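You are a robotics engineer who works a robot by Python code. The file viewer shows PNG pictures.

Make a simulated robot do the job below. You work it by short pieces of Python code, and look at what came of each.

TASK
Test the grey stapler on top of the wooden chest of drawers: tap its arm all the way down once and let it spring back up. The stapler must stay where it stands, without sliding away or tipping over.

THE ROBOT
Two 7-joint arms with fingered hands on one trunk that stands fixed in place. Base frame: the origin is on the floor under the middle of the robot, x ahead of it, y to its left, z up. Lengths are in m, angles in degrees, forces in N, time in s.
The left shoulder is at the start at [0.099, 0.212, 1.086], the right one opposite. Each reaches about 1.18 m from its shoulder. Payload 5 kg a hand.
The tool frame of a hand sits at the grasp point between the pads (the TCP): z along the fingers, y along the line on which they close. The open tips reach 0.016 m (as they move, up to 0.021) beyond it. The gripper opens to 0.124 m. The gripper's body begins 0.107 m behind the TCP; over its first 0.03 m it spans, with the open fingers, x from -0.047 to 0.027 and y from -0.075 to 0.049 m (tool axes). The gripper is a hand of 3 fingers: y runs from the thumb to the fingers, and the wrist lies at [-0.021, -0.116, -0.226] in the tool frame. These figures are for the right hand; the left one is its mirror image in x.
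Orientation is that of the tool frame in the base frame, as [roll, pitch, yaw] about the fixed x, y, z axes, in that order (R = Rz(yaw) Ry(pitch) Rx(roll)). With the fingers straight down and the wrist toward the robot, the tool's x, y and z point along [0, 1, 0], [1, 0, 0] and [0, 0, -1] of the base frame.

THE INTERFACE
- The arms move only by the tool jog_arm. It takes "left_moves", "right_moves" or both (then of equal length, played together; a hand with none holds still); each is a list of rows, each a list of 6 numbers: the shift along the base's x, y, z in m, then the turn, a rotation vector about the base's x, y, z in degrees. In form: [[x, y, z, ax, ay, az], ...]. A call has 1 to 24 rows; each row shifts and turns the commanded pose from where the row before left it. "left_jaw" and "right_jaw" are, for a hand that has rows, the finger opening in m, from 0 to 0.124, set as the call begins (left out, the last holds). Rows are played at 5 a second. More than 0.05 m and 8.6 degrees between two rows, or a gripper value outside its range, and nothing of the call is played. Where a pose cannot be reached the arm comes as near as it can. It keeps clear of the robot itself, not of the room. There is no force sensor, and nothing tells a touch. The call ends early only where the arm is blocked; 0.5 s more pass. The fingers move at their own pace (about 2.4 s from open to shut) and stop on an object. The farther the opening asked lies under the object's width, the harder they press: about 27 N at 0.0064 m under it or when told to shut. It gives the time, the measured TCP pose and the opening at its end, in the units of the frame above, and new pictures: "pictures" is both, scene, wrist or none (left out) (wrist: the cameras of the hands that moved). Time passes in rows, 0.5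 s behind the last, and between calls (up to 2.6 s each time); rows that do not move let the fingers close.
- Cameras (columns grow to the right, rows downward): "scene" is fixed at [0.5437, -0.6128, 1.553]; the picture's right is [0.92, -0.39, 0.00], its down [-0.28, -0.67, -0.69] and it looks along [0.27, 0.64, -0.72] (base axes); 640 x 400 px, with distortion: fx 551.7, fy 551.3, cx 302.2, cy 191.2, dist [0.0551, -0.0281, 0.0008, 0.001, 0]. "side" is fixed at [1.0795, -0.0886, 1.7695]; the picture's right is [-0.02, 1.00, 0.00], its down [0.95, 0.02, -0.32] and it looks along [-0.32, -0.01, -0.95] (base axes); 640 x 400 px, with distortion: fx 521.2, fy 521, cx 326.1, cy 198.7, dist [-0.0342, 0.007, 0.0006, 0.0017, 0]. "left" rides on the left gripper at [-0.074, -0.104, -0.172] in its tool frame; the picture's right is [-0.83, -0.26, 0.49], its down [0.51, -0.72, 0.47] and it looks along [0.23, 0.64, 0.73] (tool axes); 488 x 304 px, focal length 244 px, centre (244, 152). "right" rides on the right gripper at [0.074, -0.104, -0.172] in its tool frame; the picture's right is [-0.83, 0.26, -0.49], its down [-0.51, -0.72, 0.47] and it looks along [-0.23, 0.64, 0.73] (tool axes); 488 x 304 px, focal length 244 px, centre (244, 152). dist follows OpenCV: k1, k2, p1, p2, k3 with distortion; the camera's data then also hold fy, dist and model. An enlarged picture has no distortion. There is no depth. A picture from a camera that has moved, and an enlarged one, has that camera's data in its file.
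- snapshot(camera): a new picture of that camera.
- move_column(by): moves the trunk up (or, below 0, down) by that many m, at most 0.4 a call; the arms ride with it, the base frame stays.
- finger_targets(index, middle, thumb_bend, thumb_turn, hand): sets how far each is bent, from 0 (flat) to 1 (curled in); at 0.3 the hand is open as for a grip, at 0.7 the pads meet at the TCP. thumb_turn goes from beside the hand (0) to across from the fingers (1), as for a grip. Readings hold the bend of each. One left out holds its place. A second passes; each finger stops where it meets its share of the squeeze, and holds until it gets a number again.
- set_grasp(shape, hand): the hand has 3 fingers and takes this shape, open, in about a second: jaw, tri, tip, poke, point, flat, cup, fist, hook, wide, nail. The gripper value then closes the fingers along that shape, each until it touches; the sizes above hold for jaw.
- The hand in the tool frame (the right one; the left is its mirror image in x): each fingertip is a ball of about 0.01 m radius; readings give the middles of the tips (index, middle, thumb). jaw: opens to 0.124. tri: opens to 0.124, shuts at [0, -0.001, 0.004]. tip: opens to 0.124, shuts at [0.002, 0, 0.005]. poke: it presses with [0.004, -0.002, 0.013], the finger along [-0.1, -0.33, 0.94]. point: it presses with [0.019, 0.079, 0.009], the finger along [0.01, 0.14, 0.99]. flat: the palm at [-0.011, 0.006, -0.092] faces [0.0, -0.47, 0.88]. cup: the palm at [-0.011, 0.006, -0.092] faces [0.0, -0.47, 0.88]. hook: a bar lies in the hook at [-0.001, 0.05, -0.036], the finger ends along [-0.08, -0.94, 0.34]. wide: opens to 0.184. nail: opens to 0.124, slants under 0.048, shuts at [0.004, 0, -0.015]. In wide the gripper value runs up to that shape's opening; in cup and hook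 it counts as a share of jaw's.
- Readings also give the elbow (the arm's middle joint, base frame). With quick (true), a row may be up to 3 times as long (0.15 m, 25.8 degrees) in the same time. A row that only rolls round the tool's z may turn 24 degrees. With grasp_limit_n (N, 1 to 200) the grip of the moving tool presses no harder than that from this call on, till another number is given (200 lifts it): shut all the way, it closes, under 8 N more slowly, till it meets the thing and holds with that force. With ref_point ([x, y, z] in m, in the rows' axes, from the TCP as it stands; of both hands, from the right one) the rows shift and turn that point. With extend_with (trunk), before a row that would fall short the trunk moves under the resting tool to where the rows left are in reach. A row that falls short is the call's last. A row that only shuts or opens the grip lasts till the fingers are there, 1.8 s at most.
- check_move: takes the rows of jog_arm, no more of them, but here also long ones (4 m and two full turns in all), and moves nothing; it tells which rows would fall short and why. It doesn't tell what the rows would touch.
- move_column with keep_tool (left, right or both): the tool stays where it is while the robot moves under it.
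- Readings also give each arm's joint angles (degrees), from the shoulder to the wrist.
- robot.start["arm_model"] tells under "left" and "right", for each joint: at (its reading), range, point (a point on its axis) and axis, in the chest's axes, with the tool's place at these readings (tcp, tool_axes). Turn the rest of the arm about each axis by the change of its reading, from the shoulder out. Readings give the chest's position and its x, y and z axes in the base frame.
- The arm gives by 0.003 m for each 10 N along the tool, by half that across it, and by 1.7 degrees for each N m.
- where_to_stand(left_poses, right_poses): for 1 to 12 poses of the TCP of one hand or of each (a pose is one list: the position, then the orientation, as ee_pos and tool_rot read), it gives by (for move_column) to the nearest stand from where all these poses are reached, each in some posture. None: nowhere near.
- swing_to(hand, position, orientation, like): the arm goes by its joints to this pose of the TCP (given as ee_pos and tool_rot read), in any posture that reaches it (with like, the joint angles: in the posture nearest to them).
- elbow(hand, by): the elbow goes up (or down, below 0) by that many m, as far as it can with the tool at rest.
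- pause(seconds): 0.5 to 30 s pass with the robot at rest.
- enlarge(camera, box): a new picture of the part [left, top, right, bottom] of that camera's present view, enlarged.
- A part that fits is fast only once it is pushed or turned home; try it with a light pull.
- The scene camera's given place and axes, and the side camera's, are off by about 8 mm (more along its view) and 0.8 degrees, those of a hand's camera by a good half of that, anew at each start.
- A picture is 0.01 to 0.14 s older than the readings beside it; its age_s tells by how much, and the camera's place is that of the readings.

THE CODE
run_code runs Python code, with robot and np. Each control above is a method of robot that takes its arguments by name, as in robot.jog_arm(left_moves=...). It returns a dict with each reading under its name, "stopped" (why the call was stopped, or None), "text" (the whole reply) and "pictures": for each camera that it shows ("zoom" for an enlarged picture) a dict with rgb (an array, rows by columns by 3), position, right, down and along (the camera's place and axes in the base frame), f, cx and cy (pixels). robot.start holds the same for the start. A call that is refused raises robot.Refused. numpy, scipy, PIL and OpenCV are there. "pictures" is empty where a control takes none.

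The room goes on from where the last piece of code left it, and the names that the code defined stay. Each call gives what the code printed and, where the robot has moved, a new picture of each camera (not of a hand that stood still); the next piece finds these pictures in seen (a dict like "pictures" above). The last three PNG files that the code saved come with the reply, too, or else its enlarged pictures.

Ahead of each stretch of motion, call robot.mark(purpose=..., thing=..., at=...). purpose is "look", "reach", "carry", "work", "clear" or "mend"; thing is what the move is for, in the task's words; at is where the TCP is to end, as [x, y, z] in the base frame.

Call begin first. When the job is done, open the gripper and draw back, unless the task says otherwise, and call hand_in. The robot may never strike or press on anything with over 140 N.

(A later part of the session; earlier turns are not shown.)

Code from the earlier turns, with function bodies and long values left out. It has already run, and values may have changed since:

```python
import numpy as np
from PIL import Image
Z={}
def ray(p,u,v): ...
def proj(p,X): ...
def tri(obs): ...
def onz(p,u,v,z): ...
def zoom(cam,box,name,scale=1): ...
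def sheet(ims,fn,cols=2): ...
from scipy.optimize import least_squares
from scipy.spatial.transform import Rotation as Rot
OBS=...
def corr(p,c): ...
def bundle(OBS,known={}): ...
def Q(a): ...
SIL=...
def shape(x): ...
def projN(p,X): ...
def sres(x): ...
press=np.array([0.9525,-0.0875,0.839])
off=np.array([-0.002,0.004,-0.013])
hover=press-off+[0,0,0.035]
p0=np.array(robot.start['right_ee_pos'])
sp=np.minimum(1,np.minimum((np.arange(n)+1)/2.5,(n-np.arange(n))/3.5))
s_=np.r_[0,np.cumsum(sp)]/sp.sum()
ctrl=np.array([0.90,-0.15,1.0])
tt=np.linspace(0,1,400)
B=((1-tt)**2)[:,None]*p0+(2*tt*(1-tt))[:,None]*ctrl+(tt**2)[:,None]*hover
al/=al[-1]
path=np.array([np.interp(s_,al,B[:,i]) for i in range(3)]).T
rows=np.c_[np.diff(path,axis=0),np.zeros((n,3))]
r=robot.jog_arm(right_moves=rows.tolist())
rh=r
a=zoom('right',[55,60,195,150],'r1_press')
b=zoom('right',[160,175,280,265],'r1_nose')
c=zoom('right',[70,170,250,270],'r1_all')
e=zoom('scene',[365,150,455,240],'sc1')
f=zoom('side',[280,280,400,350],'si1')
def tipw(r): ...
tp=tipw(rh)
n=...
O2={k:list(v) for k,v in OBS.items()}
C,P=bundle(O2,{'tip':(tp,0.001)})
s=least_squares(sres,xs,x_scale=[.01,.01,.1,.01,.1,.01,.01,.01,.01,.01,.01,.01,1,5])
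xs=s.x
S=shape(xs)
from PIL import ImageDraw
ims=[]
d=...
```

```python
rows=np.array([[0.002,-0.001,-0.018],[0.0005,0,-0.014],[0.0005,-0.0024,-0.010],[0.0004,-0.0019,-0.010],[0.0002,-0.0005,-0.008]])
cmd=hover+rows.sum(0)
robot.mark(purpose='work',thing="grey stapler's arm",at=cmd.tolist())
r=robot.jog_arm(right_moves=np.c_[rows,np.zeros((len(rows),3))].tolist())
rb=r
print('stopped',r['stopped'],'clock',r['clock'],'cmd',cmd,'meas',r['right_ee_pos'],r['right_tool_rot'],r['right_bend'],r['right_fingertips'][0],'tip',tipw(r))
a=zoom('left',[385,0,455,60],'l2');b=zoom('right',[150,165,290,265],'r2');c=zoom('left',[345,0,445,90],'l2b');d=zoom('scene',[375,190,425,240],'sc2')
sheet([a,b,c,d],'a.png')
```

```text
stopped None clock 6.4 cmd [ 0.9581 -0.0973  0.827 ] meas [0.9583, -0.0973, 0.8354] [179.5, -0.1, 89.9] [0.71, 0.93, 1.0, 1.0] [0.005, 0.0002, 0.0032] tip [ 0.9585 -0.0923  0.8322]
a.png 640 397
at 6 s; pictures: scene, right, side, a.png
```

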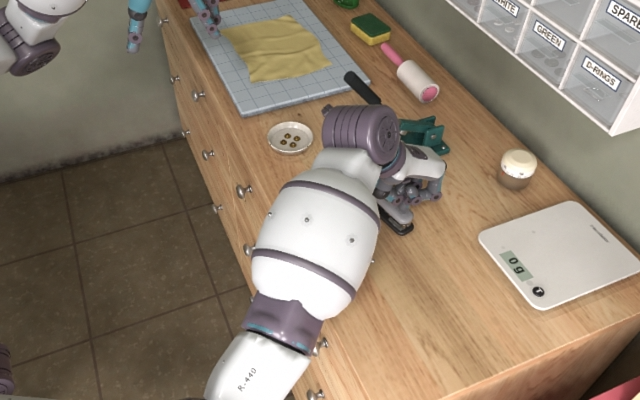

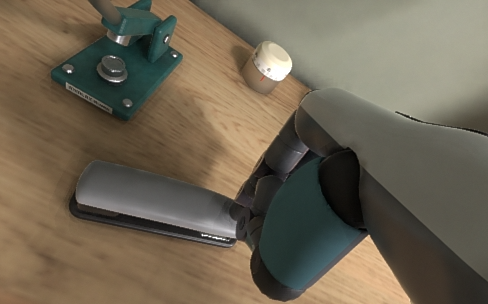

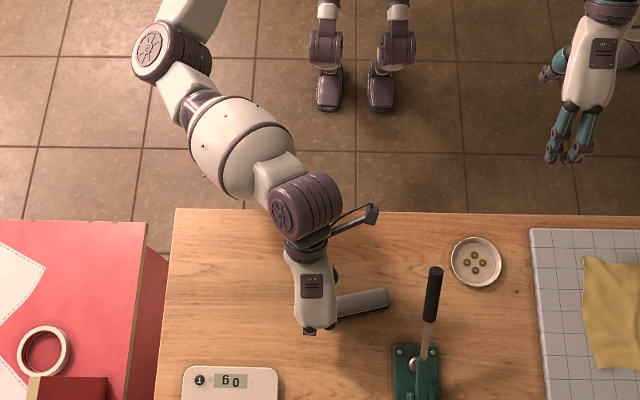

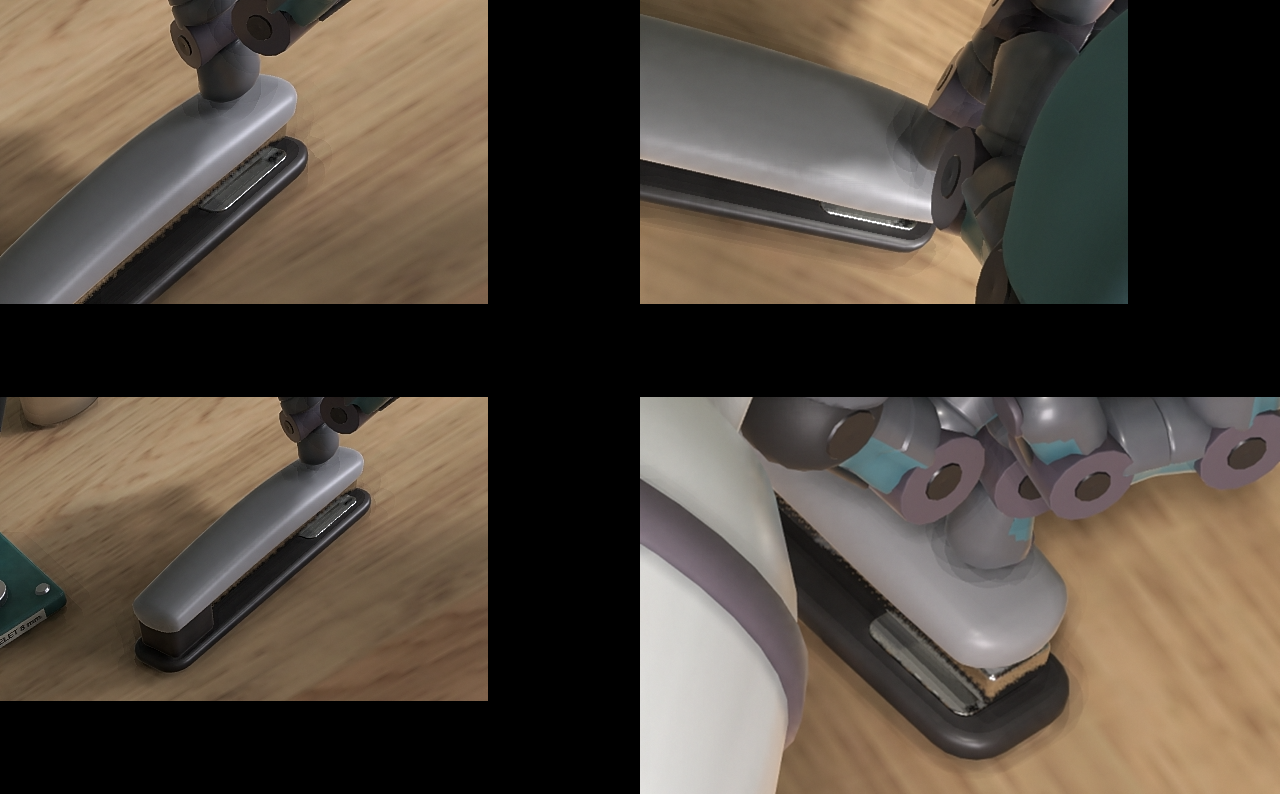

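```python
lat=np.array([np.cos(xs[2]+np.pi/2),np.sin(xs[2]+np.pi/2),0]);ax=np.array([np.cos(xs[2]),np.sin(xs[2]),0])
def onplane(p,u,v,X0,n):
    o,d=ray(p,u,v);return o+d*((X0-o)@n)/(d@n)
for nm,(u,v),(u0,v0) in [('mag_top',(352,280),(361,220.5)),('mag_bot',(350,303),(360,248.5))]:
    print(nm,onplane(Q('scene2'),u0,v0,P['mag_bot'],lat),'->',onplane(Q('sc2'),u,v,P['mag_bot'],lat))
print('anvil',P['anv_nf'])
a=zoom('scene',[392,214,416,236],'sc3');b=zoom('left',[412,14,440,42],'l3')
a.resize((1280,794),Image.LANCZOS).save('a.png');b.resize((976,608),Image.LANCZOS).save('b.png')
print(r['clock'])
```

```text
mag_top [ 0.9544 -0.1102  0.8245] -> [ 0.9547 -0.1113  0.8052]
mag_bot [ 0.9547 -0.1116  0.8163] -> [ 0.9549 -0.1121  0.7981]
anvil [ 0.9509 -0.1092  0.7919]
6.4
at 6 s; pictures: a.png, b.png
```

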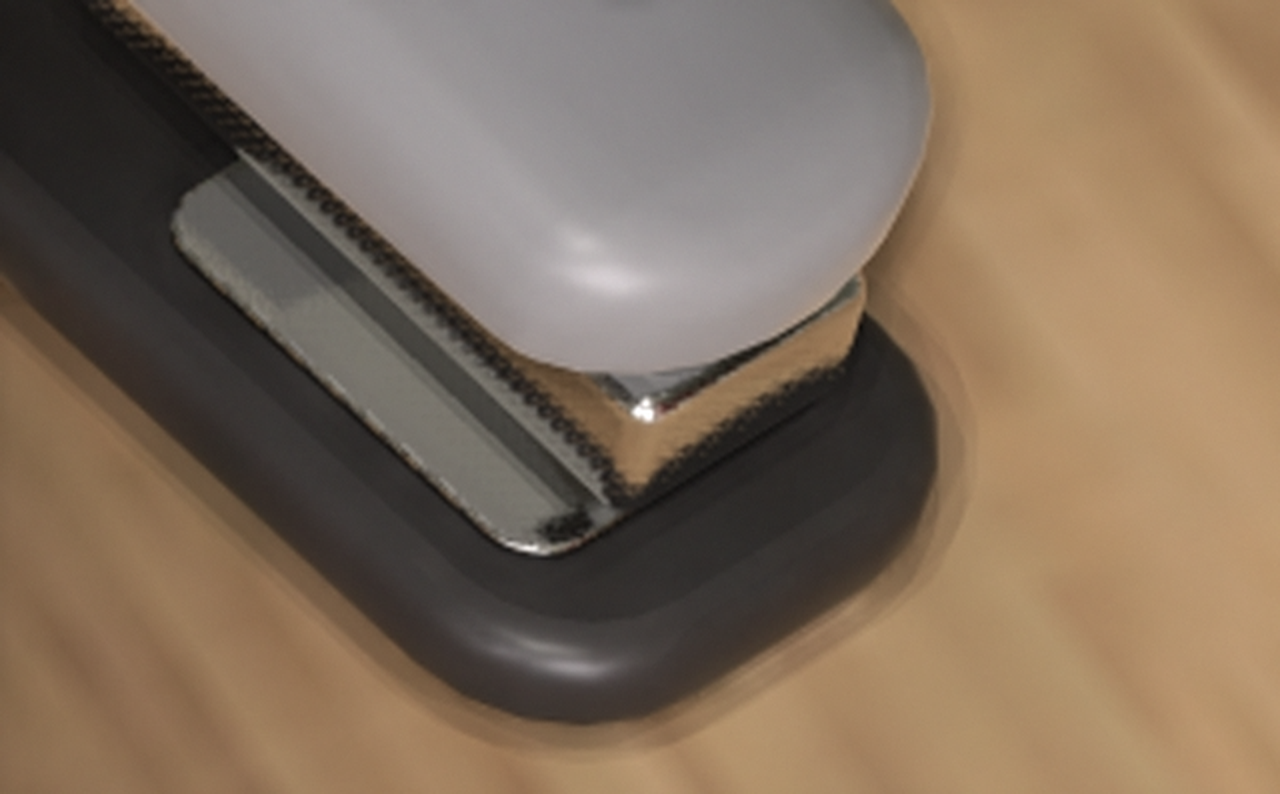

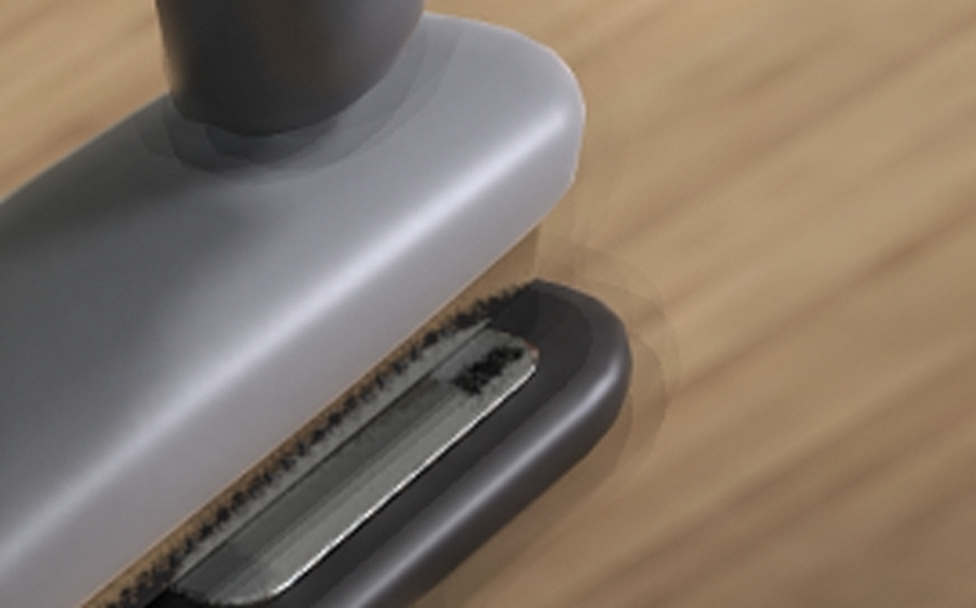

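```python
rows=np.array([[0.0002,-0.0006,-0.010]])
cmd=cmd+rows.sum(0)
robot.mark(purpose='work',thing="grey stapler's arm",at=cmd.tolist())
r=robot.jog_arm(right_moves=np.c_[rows,np.zeros((len(rows),3))].tolist())
print('stopped',r['stopped'],'clock',r['clock'],'cmd',cmd,'meas',r['right_ee_pos'],r['right_tool_rot'],r['right_bend'],r['right_fingertips'][0],'tip',tipw(r))
a=zoom('scene',[392,214,416,236],'sc4');b=zoom('left',[412,14,440,42],'l4')
a.resize((1280,794),Image.LANCZOS).save('a.png');b.resize((976,608),Image.LANCZOS).save('b.png')
```

```text
stopped None clock 7.1 cmd [ 0.9583 -0.0979  0.817 ] meas [0.9585, -0.0966, 0.8348] [178.8, -0.6, 89.9] [0.71, 0.93, 1.0, 1.0] [0.0049, -0.0017, 0.0033] tip [ 0.9569 -0.0917  0.8315]
at 7 s; pictures: scene, side, a.png, b.png
```

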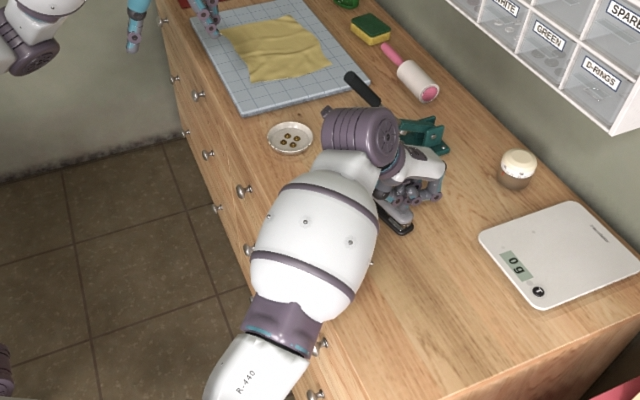

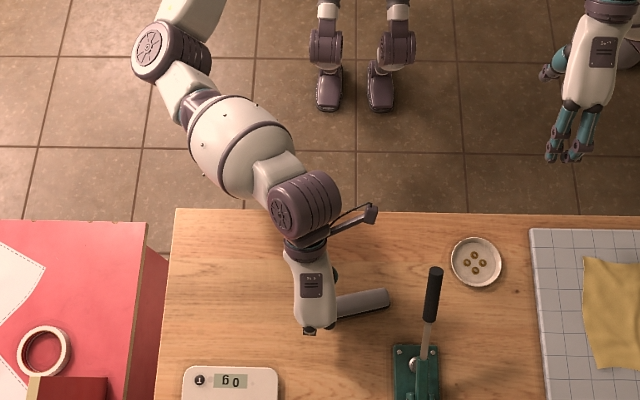

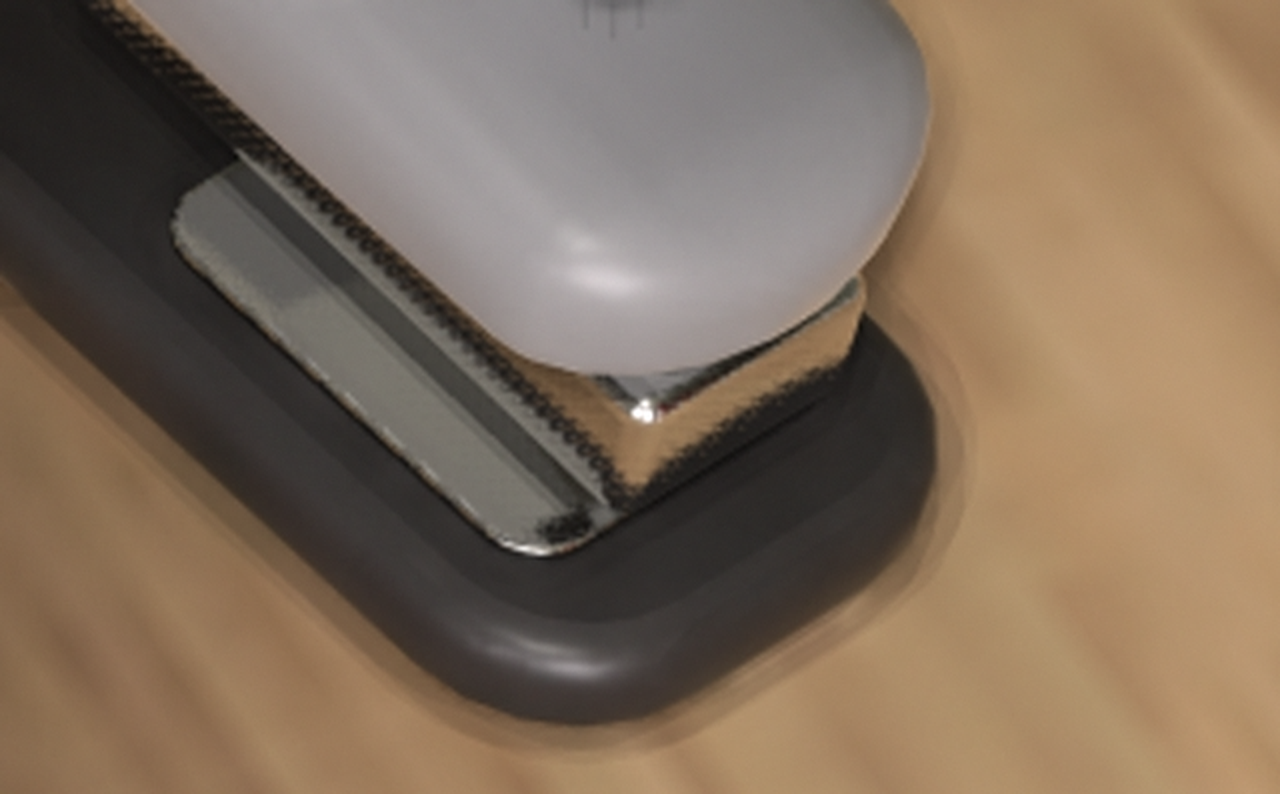

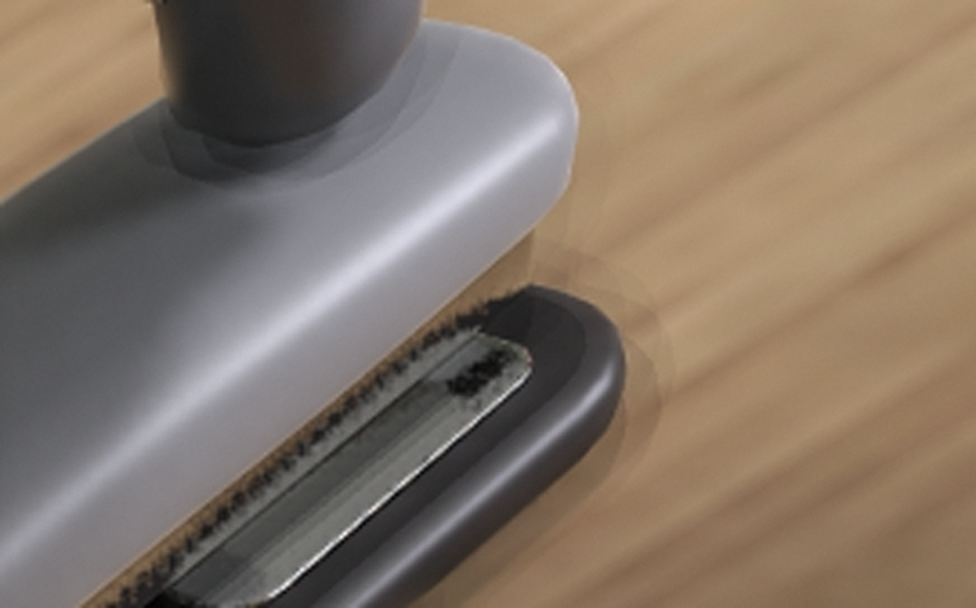

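```python
rows=np.array([[-0.0004,0.0011,0.018],[-0.0004,0.002,0.012],[-0.0005,0.0023,0.014],[0,0,0.025],[-0.010,-0.010,0.032],[-0.022,-0.024,0.028],[-0.028,-0.030,0.022],[-0.028,-0.030,0.016],[-0.020,-0.022,0.010],[-0.010,-0.011,0.004]])
cmd=cmd+rows.sum(0)
robot.mark(purpose='clear',thing='grey stapler',at=cmd.tolist())
r=robot.jog_arm(right_moves=np.c_[rows,np.zeros((len(rows),3))].tolist())
print('stopped',r['stopped'],'clock',r['clock'],'cmd',cmd,'meas',r['right_ee_pos'])
if r['stopped'] is None:
    r=robot.set_grasp(shape='jaw',hand='right'); print(r['right_width'],r['right_shape'],r['clock'])
a=zoom('side',[296,265,406,345],'si9');b=zoom('left',[345,0,445,90],'l9')
sheet([Image.fromarray(Z['side']['rgb']),a,Image.fromarray(Z['left']['rgb']),b],'a.png')
```

```text
stopped None clock 9.7 cmd [ 0.839  -0.2195  0.998 ] meas [0.8387, -0.2186, 0.9989]
0.1177 jaw 10.6
a.png 640 397
at 12 s; pictures: scene, right, side, a.png
```

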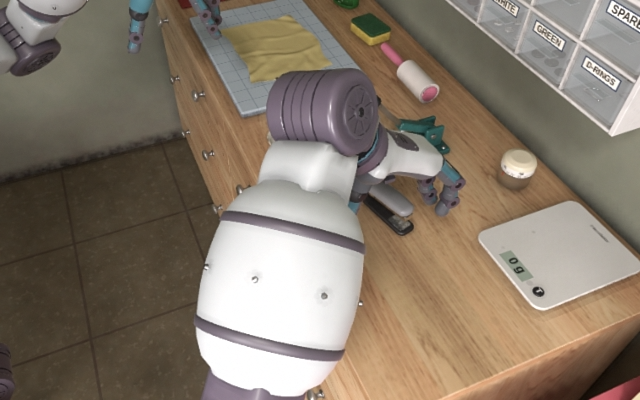

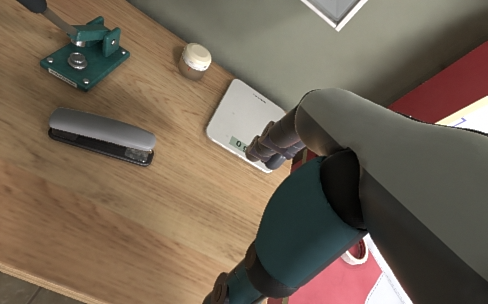

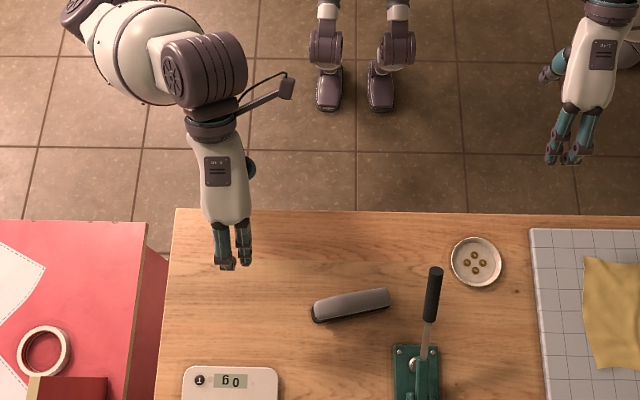

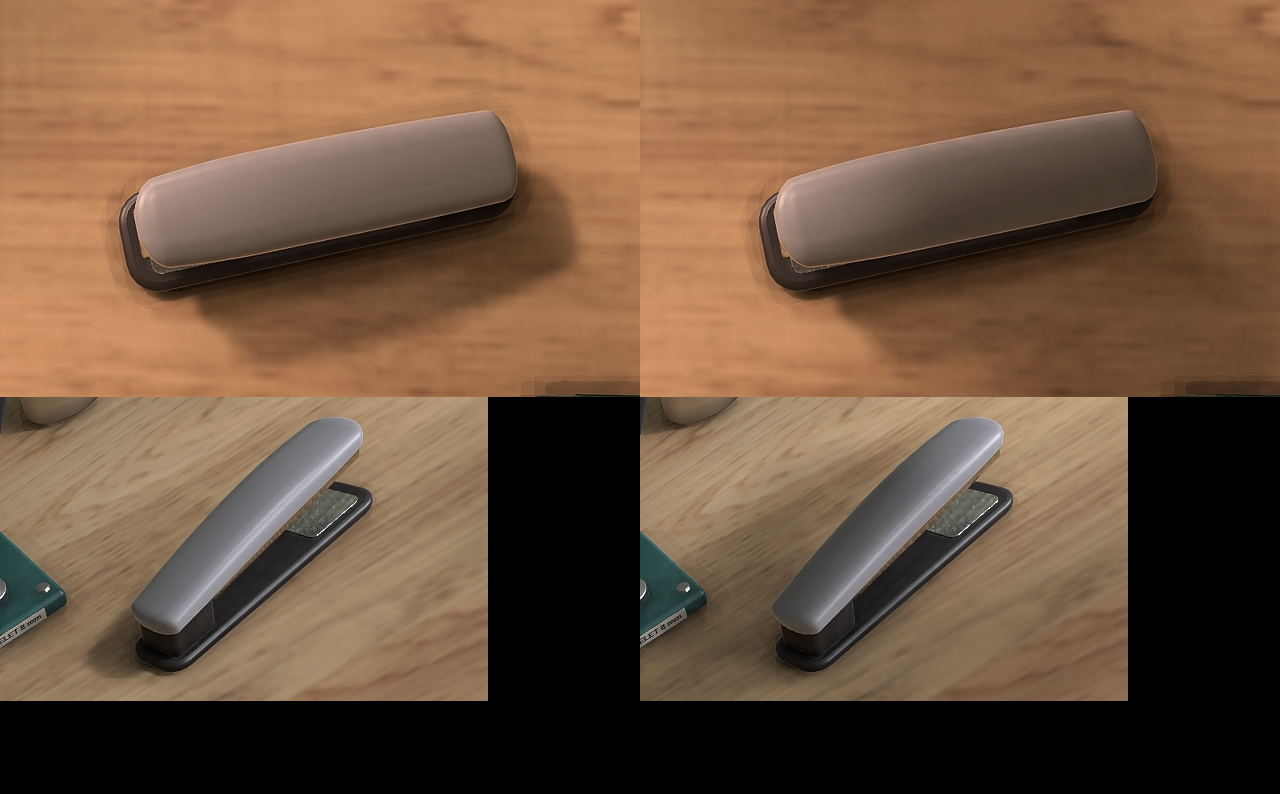

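Request:
hand_in()

```text
Handed in.
```

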